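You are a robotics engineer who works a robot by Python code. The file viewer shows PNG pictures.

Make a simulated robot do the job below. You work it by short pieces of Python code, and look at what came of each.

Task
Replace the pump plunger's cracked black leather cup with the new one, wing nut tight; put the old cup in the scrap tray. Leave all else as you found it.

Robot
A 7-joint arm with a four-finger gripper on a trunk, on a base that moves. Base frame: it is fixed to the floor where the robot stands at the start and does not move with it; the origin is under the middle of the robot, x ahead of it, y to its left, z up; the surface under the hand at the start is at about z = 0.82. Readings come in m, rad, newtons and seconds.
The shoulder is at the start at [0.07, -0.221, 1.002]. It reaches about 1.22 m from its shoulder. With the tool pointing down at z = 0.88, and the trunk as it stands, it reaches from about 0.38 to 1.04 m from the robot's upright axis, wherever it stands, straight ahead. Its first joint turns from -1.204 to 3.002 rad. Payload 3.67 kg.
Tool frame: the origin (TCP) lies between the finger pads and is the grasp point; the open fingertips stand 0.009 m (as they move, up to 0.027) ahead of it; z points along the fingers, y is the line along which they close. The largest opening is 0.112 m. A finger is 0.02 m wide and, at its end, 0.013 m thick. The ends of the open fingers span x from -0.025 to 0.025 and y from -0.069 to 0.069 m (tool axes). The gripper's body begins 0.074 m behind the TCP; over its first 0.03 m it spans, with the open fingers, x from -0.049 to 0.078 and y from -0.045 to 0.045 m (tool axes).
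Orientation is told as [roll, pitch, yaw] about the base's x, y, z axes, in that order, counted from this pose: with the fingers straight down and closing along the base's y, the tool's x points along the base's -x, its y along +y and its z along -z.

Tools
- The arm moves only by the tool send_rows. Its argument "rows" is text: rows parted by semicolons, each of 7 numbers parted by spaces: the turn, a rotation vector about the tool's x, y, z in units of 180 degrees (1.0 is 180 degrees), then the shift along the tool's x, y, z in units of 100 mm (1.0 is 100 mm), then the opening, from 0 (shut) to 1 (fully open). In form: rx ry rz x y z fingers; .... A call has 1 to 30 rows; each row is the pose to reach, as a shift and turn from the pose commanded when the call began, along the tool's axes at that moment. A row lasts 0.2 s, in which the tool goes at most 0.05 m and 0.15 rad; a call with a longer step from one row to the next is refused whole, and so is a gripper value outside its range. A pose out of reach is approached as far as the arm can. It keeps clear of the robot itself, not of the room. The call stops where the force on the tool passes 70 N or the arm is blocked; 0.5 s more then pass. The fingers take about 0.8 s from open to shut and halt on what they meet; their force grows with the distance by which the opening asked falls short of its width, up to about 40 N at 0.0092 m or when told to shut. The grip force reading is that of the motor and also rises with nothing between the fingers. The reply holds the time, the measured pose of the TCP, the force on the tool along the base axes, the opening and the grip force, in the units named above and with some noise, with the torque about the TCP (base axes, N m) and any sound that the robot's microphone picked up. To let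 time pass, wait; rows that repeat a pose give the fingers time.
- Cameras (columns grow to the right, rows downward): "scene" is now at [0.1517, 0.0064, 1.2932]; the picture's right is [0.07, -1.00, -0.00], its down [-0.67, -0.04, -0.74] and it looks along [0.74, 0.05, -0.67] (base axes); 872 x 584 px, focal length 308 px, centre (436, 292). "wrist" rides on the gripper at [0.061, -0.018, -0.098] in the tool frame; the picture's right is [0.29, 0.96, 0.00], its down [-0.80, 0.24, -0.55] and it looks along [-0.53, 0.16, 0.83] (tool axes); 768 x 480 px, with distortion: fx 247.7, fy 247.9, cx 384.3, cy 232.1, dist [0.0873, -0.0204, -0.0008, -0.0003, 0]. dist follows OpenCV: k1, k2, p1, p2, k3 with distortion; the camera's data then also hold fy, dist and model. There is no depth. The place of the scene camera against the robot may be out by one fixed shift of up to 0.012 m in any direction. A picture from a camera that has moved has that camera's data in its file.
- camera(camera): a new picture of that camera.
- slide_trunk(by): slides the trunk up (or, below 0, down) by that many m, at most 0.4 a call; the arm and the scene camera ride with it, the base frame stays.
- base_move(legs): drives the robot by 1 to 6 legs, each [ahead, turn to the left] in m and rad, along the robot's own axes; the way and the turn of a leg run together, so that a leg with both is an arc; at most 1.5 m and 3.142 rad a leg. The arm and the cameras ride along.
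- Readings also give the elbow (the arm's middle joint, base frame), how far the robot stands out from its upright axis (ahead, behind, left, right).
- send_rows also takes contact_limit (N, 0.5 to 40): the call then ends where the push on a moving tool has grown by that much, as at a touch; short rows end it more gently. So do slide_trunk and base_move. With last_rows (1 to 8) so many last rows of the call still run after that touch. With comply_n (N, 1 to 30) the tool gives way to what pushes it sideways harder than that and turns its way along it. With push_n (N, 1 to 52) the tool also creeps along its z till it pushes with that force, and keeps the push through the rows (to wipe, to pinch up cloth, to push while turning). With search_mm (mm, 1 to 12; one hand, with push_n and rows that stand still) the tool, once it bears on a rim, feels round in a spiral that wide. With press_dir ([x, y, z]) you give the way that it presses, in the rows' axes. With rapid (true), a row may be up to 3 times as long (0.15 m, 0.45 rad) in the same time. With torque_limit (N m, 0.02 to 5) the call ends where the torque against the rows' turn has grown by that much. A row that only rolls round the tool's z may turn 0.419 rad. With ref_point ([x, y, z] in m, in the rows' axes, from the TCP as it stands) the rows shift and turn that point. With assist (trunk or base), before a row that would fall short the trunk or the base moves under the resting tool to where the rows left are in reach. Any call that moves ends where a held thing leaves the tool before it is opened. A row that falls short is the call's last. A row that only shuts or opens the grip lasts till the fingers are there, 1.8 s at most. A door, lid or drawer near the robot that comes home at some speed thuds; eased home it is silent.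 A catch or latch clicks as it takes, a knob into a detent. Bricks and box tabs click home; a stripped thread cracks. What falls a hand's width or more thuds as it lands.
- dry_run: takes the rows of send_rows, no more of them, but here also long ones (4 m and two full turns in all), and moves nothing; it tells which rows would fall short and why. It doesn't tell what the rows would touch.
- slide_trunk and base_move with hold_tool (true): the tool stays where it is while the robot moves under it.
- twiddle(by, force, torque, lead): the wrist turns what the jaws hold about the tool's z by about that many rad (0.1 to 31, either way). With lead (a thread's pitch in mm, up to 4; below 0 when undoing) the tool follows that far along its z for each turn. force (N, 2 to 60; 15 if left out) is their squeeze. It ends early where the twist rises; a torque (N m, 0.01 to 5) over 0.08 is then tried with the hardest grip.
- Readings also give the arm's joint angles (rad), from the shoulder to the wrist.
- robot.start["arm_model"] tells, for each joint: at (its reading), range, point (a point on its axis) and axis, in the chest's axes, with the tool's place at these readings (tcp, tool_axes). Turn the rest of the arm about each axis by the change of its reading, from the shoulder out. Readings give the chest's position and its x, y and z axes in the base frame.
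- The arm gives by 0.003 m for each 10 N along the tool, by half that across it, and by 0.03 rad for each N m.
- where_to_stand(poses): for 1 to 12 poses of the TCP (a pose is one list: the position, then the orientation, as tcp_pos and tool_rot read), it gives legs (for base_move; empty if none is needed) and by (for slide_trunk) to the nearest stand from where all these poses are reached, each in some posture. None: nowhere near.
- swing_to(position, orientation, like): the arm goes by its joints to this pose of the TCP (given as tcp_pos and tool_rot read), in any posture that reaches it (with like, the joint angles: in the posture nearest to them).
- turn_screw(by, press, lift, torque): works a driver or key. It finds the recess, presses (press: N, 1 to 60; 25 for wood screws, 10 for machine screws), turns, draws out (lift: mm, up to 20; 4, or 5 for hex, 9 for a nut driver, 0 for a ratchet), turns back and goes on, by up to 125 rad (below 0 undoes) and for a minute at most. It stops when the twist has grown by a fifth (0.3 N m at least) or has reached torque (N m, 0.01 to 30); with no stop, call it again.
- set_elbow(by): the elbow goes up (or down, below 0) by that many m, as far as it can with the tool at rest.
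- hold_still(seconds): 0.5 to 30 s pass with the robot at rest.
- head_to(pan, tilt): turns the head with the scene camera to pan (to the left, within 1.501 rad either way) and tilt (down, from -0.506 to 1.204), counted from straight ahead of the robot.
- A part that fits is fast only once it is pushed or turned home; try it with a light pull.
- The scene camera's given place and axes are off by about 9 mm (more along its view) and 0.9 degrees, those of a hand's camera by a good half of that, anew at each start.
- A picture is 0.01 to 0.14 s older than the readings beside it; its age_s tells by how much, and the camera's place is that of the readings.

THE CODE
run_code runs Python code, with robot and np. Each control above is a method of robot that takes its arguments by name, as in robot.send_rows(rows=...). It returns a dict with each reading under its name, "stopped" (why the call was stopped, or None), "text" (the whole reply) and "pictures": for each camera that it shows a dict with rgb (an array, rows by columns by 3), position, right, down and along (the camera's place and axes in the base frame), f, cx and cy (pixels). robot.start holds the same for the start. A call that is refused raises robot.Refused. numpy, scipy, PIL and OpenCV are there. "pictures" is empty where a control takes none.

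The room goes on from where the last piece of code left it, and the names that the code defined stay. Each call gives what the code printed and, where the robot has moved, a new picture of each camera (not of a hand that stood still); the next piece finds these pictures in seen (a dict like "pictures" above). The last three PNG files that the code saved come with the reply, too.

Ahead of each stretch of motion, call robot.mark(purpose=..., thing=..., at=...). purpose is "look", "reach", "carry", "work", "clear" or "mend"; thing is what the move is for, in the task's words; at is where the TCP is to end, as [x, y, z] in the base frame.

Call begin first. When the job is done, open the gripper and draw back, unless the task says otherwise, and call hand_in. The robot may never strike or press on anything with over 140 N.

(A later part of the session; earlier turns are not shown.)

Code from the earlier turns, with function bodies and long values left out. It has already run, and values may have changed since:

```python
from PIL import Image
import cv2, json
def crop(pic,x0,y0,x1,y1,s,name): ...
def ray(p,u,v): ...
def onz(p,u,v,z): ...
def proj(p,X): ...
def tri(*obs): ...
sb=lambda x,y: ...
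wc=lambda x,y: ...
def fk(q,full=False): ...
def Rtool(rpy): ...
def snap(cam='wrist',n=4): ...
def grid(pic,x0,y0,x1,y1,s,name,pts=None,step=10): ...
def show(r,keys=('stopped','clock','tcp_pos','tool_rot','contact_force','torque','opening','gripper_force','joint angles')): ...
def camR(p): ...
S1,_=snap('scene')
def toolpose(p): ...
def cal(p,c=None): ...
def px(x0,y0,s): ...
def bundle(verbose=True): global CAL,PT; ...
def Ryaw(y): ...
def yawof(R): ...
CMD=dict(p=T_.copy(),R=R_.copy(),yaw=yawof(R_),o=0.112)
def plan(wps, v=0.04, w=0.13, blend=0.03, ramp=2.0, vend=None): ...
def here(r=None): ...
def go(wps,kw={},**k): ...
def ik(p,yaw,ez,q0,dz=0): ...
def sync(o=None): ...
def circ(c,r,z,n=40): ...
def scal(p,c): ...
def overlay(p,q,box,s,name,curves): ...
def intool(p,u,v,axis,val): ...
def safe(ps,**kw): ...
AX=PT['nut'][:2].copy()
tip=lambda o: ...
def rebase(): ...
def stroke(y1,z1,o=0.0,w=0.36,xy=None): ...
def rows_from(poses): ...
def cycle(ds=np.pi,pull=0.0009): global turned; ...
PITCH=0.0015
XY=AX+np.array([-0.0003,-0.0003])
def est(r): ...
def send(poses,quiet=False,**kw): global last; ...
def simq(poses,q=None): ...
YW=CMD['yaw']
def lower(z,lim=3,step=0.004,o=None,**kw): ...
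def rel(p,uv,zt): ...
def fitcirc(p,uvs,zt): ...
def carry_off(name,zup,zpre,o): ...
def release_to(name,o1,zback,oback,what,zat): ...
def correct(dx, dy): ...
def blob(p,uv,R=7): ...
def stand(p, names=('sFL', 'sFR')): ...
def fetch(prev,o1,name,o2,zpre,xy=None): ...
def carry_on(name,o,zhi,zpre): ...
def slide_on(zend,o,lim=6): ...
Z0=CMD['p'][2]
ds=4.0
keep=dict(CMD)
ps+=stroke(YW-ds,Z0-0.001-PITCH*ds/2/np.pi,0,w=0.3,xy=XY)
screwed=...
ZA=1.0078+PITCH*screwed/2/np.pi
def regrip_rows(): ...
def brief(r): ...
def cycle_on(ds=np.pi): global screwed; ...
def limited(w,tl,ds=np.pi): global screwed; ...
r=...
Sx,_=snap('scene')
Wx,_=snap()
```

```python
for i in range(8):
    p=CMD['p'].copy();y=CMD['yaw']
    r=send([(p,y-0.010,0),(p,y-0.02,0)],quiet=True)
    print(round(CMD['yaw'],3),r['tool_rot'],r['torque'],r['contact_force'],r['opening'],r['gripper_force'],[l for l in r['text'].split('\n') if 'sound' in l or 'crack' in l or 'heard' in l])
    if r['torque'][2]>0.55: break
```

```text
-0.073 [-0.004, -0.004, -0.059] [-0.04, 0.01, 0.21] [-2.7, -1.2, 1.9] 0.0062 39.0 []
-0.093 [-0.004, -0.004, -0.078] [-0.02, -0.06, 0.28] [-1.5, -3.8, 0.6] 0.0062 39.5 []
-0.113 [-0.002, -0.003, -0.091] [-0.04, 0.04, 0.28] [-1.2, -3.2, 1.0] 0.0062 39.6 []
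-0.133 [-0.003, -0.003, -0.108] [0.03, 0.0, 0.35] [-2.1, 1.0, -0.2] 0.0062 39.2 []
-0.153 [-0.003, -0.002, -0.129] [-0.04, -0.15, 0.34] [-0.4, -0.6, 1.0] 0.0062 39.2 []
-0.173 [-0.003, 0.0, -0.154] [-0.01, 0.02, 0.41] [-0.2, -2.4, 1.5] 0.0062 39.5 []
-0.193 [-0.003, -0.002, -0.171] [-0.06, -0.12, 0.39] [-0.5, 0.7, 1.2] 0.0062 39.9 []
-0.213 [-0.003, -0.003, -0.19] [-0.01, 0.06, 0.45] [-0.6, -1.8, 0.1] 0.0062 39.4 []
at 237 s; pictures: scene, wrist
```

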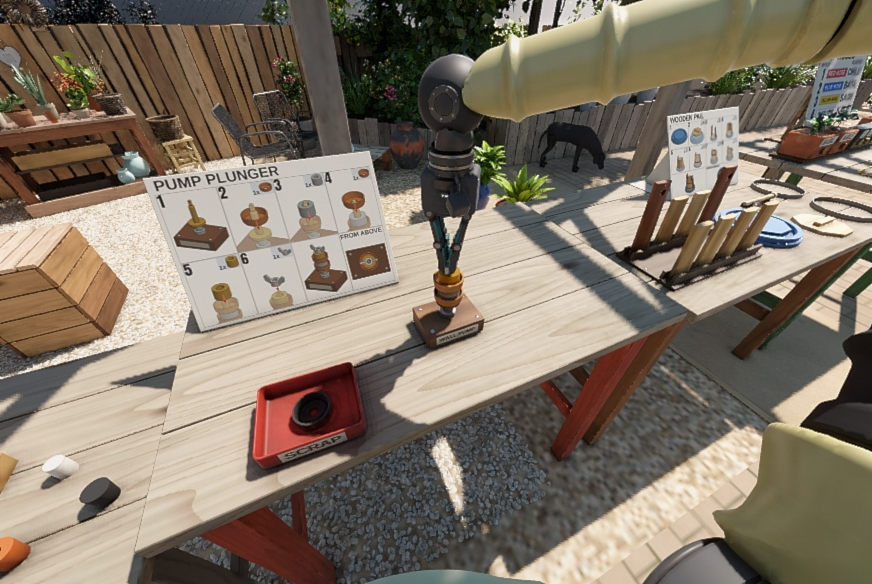

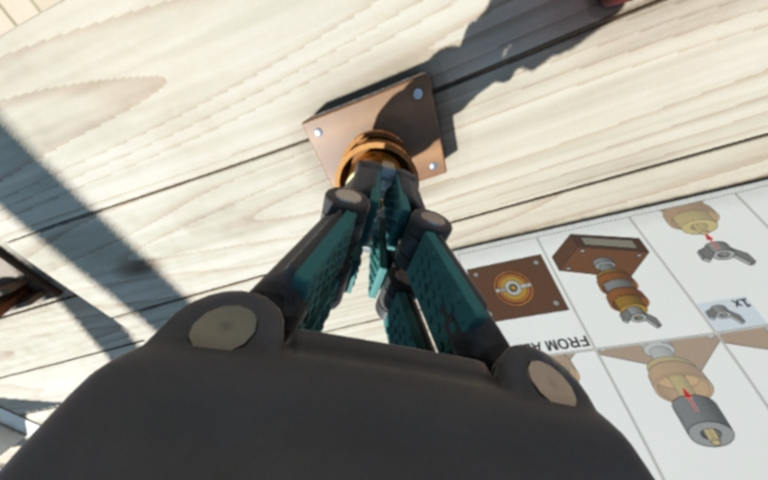

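```python
p=CMD['p'].copy();y=CMD['yaw']
r=send([(p,y-a,0) for a in(0.025,0.055,0.085,0.095)]);print(r['text'])
```

```text
{'stopped': None, 'clock': 238.4, 'tcp_pos': [0.6548, -0.0046, 1.0033], 'tool_rot': [-0.001, -0.003, -0.281], 'contact_force': [-1.3, -1.5, 1.0], 'torque': [-0.14, -0.56, 0.53], 'opening': 0.0065, 'gripper_force': 38.8, 'joint angles': [2.67, 0.775, 0.74, 2.131, -0.922, -1.306, 1.552]}
  > joints allow a turn about the tool's z of: [1.92, -4.712]
  cmd [ 0.6541 -0.0048  1.0039] -0.308 read-cmd mm [ 0.7  0.2 -0.6] [ 1.1  0.4 -2.5] [ 1.6  0.7 -1.9]
clock: 238.4
tcp_pos: [0.6548, -0.0046, 1.0033]
tool_rot: [-0.001, -0.003, -0.281]
contact_force: [-1.3, -1.5, 1.0]
torque: [-0.14, -0.56, 0.53]
opening: 0.0065
gripper_force: 38.8
joint angles: [2.67, 0.775, 0.74, 2.131, -0.922, -1.306, 1.552]
elbow: [0.4905, -0.4418, 1.3296]
joints allow a turn about the tool's z of: [1.92, -4.712]
trunk travel left (down, up): [-0.445, 0.395]
robot x, y, heading: [0.0476, 0.0045, 0.328]
stands out: [0.631, 0.28, 0.3, 0.663]
chest position: [0.0504, 0.0076, 0.9958]
chest axes: [[0.9464, 0.3229, 0.0], [-0.3229, 0.9464, 0.0007], [0.0002, -0.0007, 1.0]]
head pan, tilt: [-0.328, 0.7]
at 238 s; pictures: scene, wrist
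```

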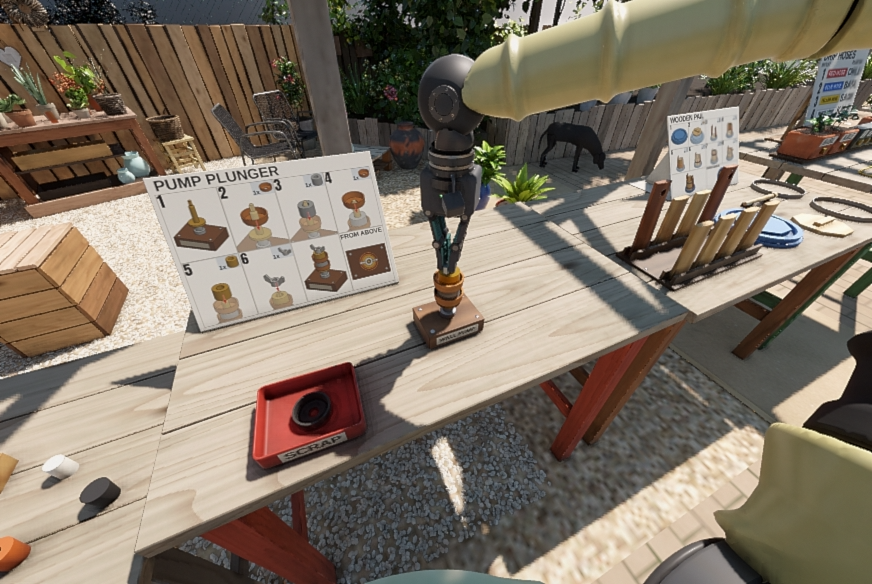

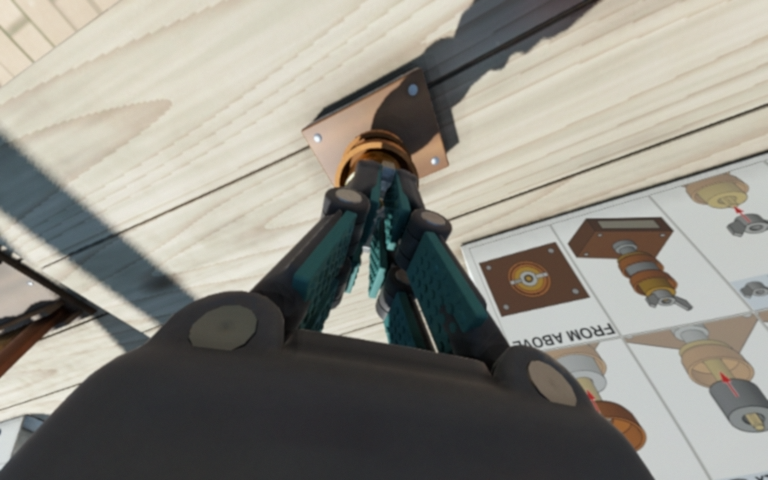

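```python
p=CMD['p'].copy();y=CMD['yaw']
robot.mark(purpose='clear',thing='wing nut',at=[0.70,-0.07,1.12])
r=send([(p,y+0.015,0.03)],quiet=True)
r=safe(plan([([*XY,1.06],y,0.08),([0.70,-0.07,1.12],y,0.112)],blend=0.03,v=0.035))
Sx,_=snap('scene');grid(Sx,405,240,495,360,8,'b.png');Wx,_=snap()
u,v=proj(cal(Wx),[*AX,.93])[0].astype(int);grid(Wx,max(u-70,0),max(v-70,0),u+70,v+70,7,'a.png')
im=np.hstack([S1['rgb'][140:480,140:620],Sx['rgb'][140:480,140:620]]);Image.fromarray(cv2.resize(im,None,fx=1.8,fy=1.8,interpolation=cv2.INTER_CUBIC)).save('c.png')
```

```text
{'stopped': None, 'clock': 241.0, 'tcp_pos': [0.703, -0.0683, 1.1189], 'tool_rot': [-0.005, -0.001, -0.298], 'contact_force': [0.5, 0.1, 1.2], 'torque': [-0.01, 0.03, -0.01], 'opening': 0.1096, 'gripper_force': 0.1, 'joint angles': [2.724, 0.874, 0.822, 1.932, -0.888, -1.59, 1.415]}
  > joints allow a turn about the tool's z of: [1.745, -4.538]
  cmd [ 0.7  -0.07  1.12] -0.308 read-cmd mm [ 3.   1.7 -1.1] [ 1.7  1.6 -1.4] [ 2.1  1.  -1.1]
at 241 s; pictures: scene, wrist, b.png, a.png, c.png
```

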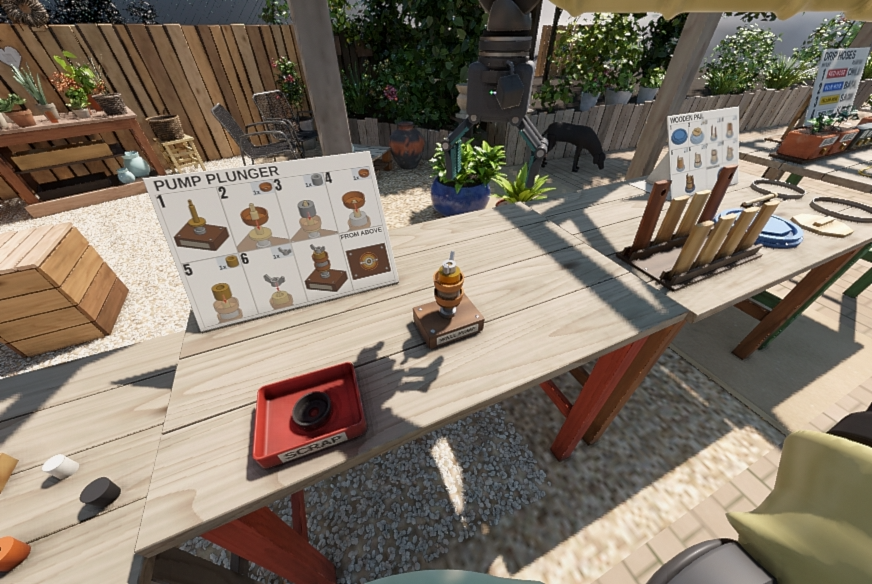

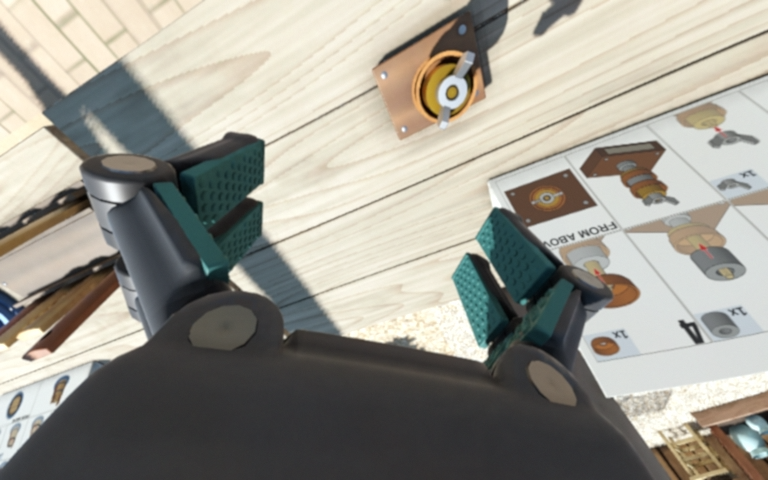

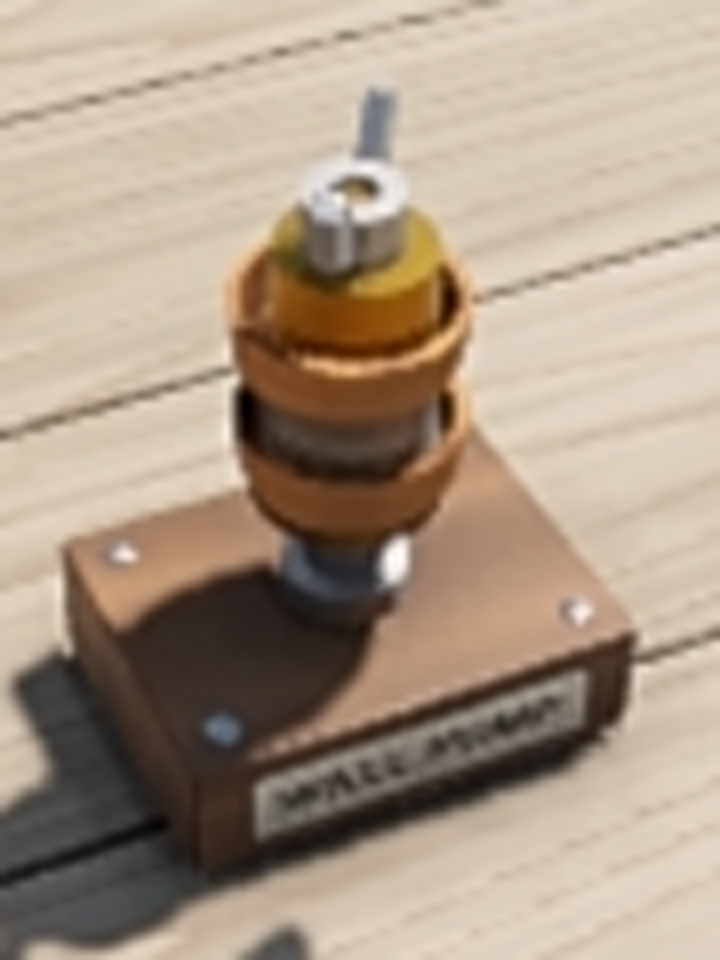

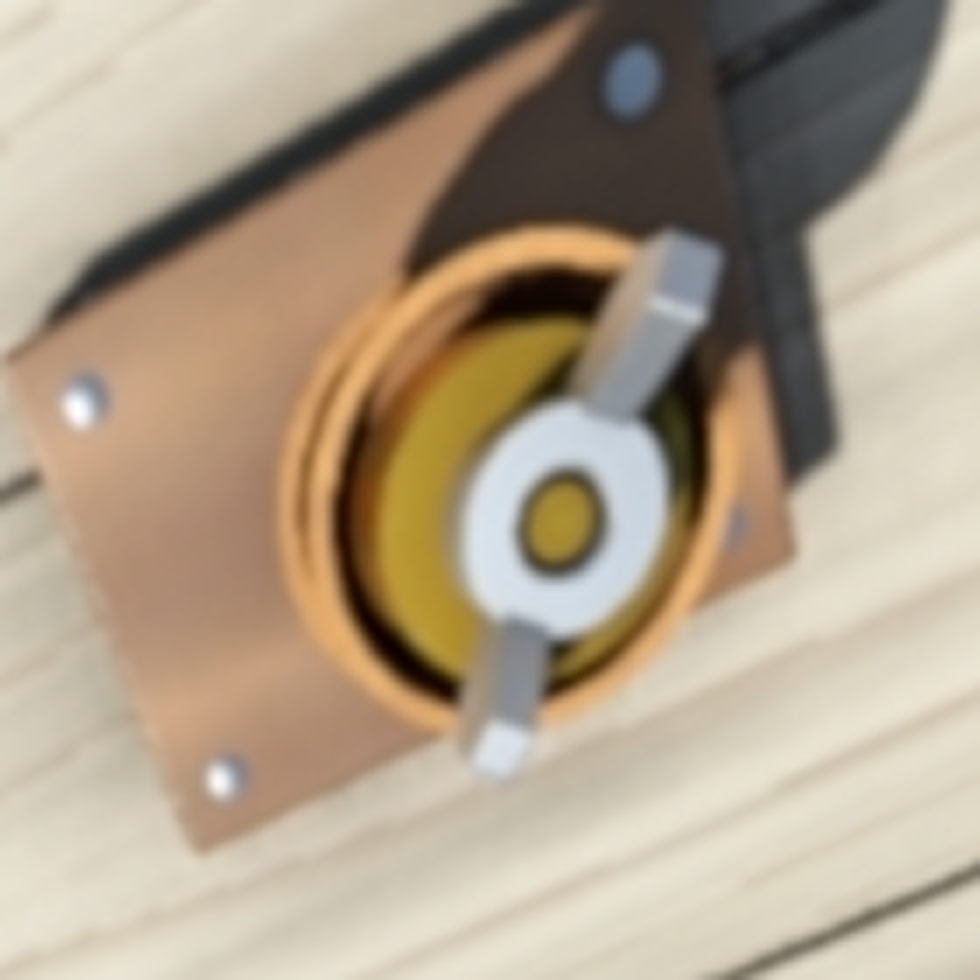

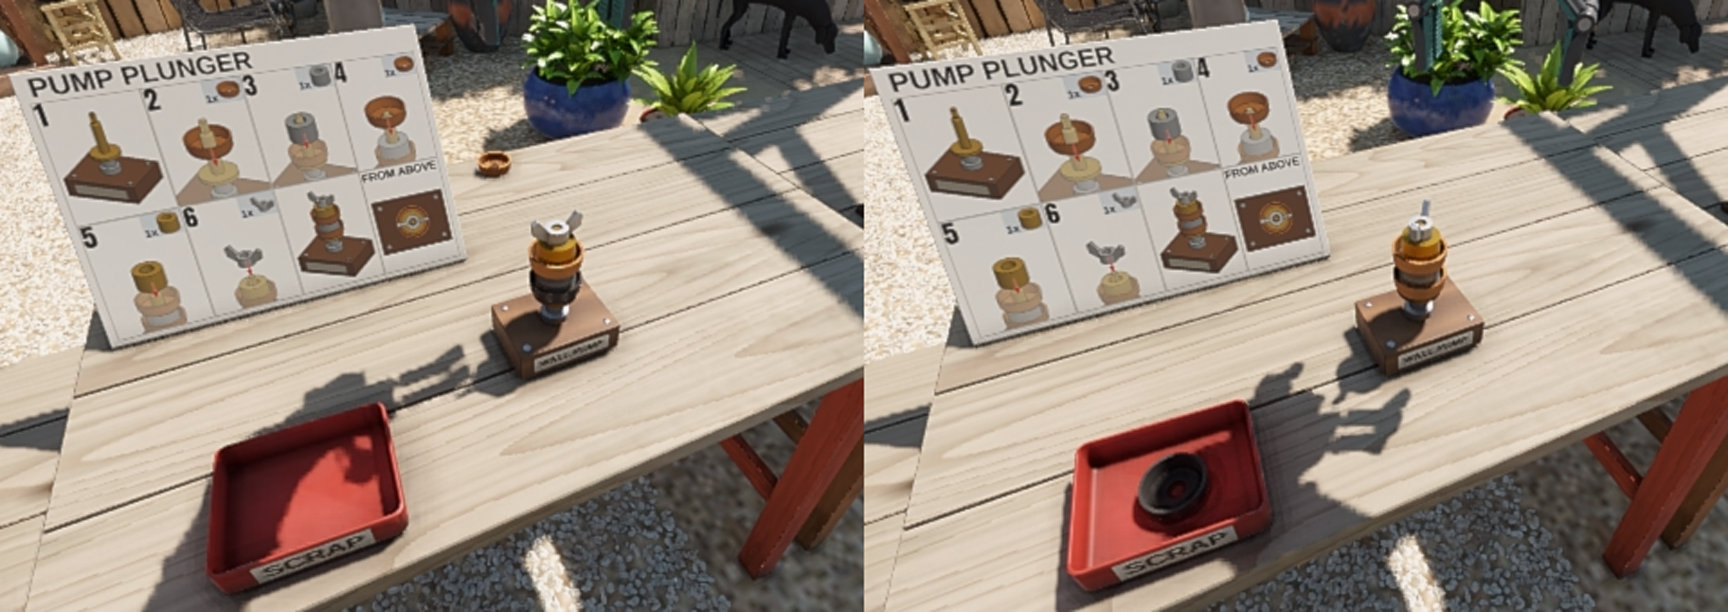

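Request:
hand_in()

```text
Handed in.
```

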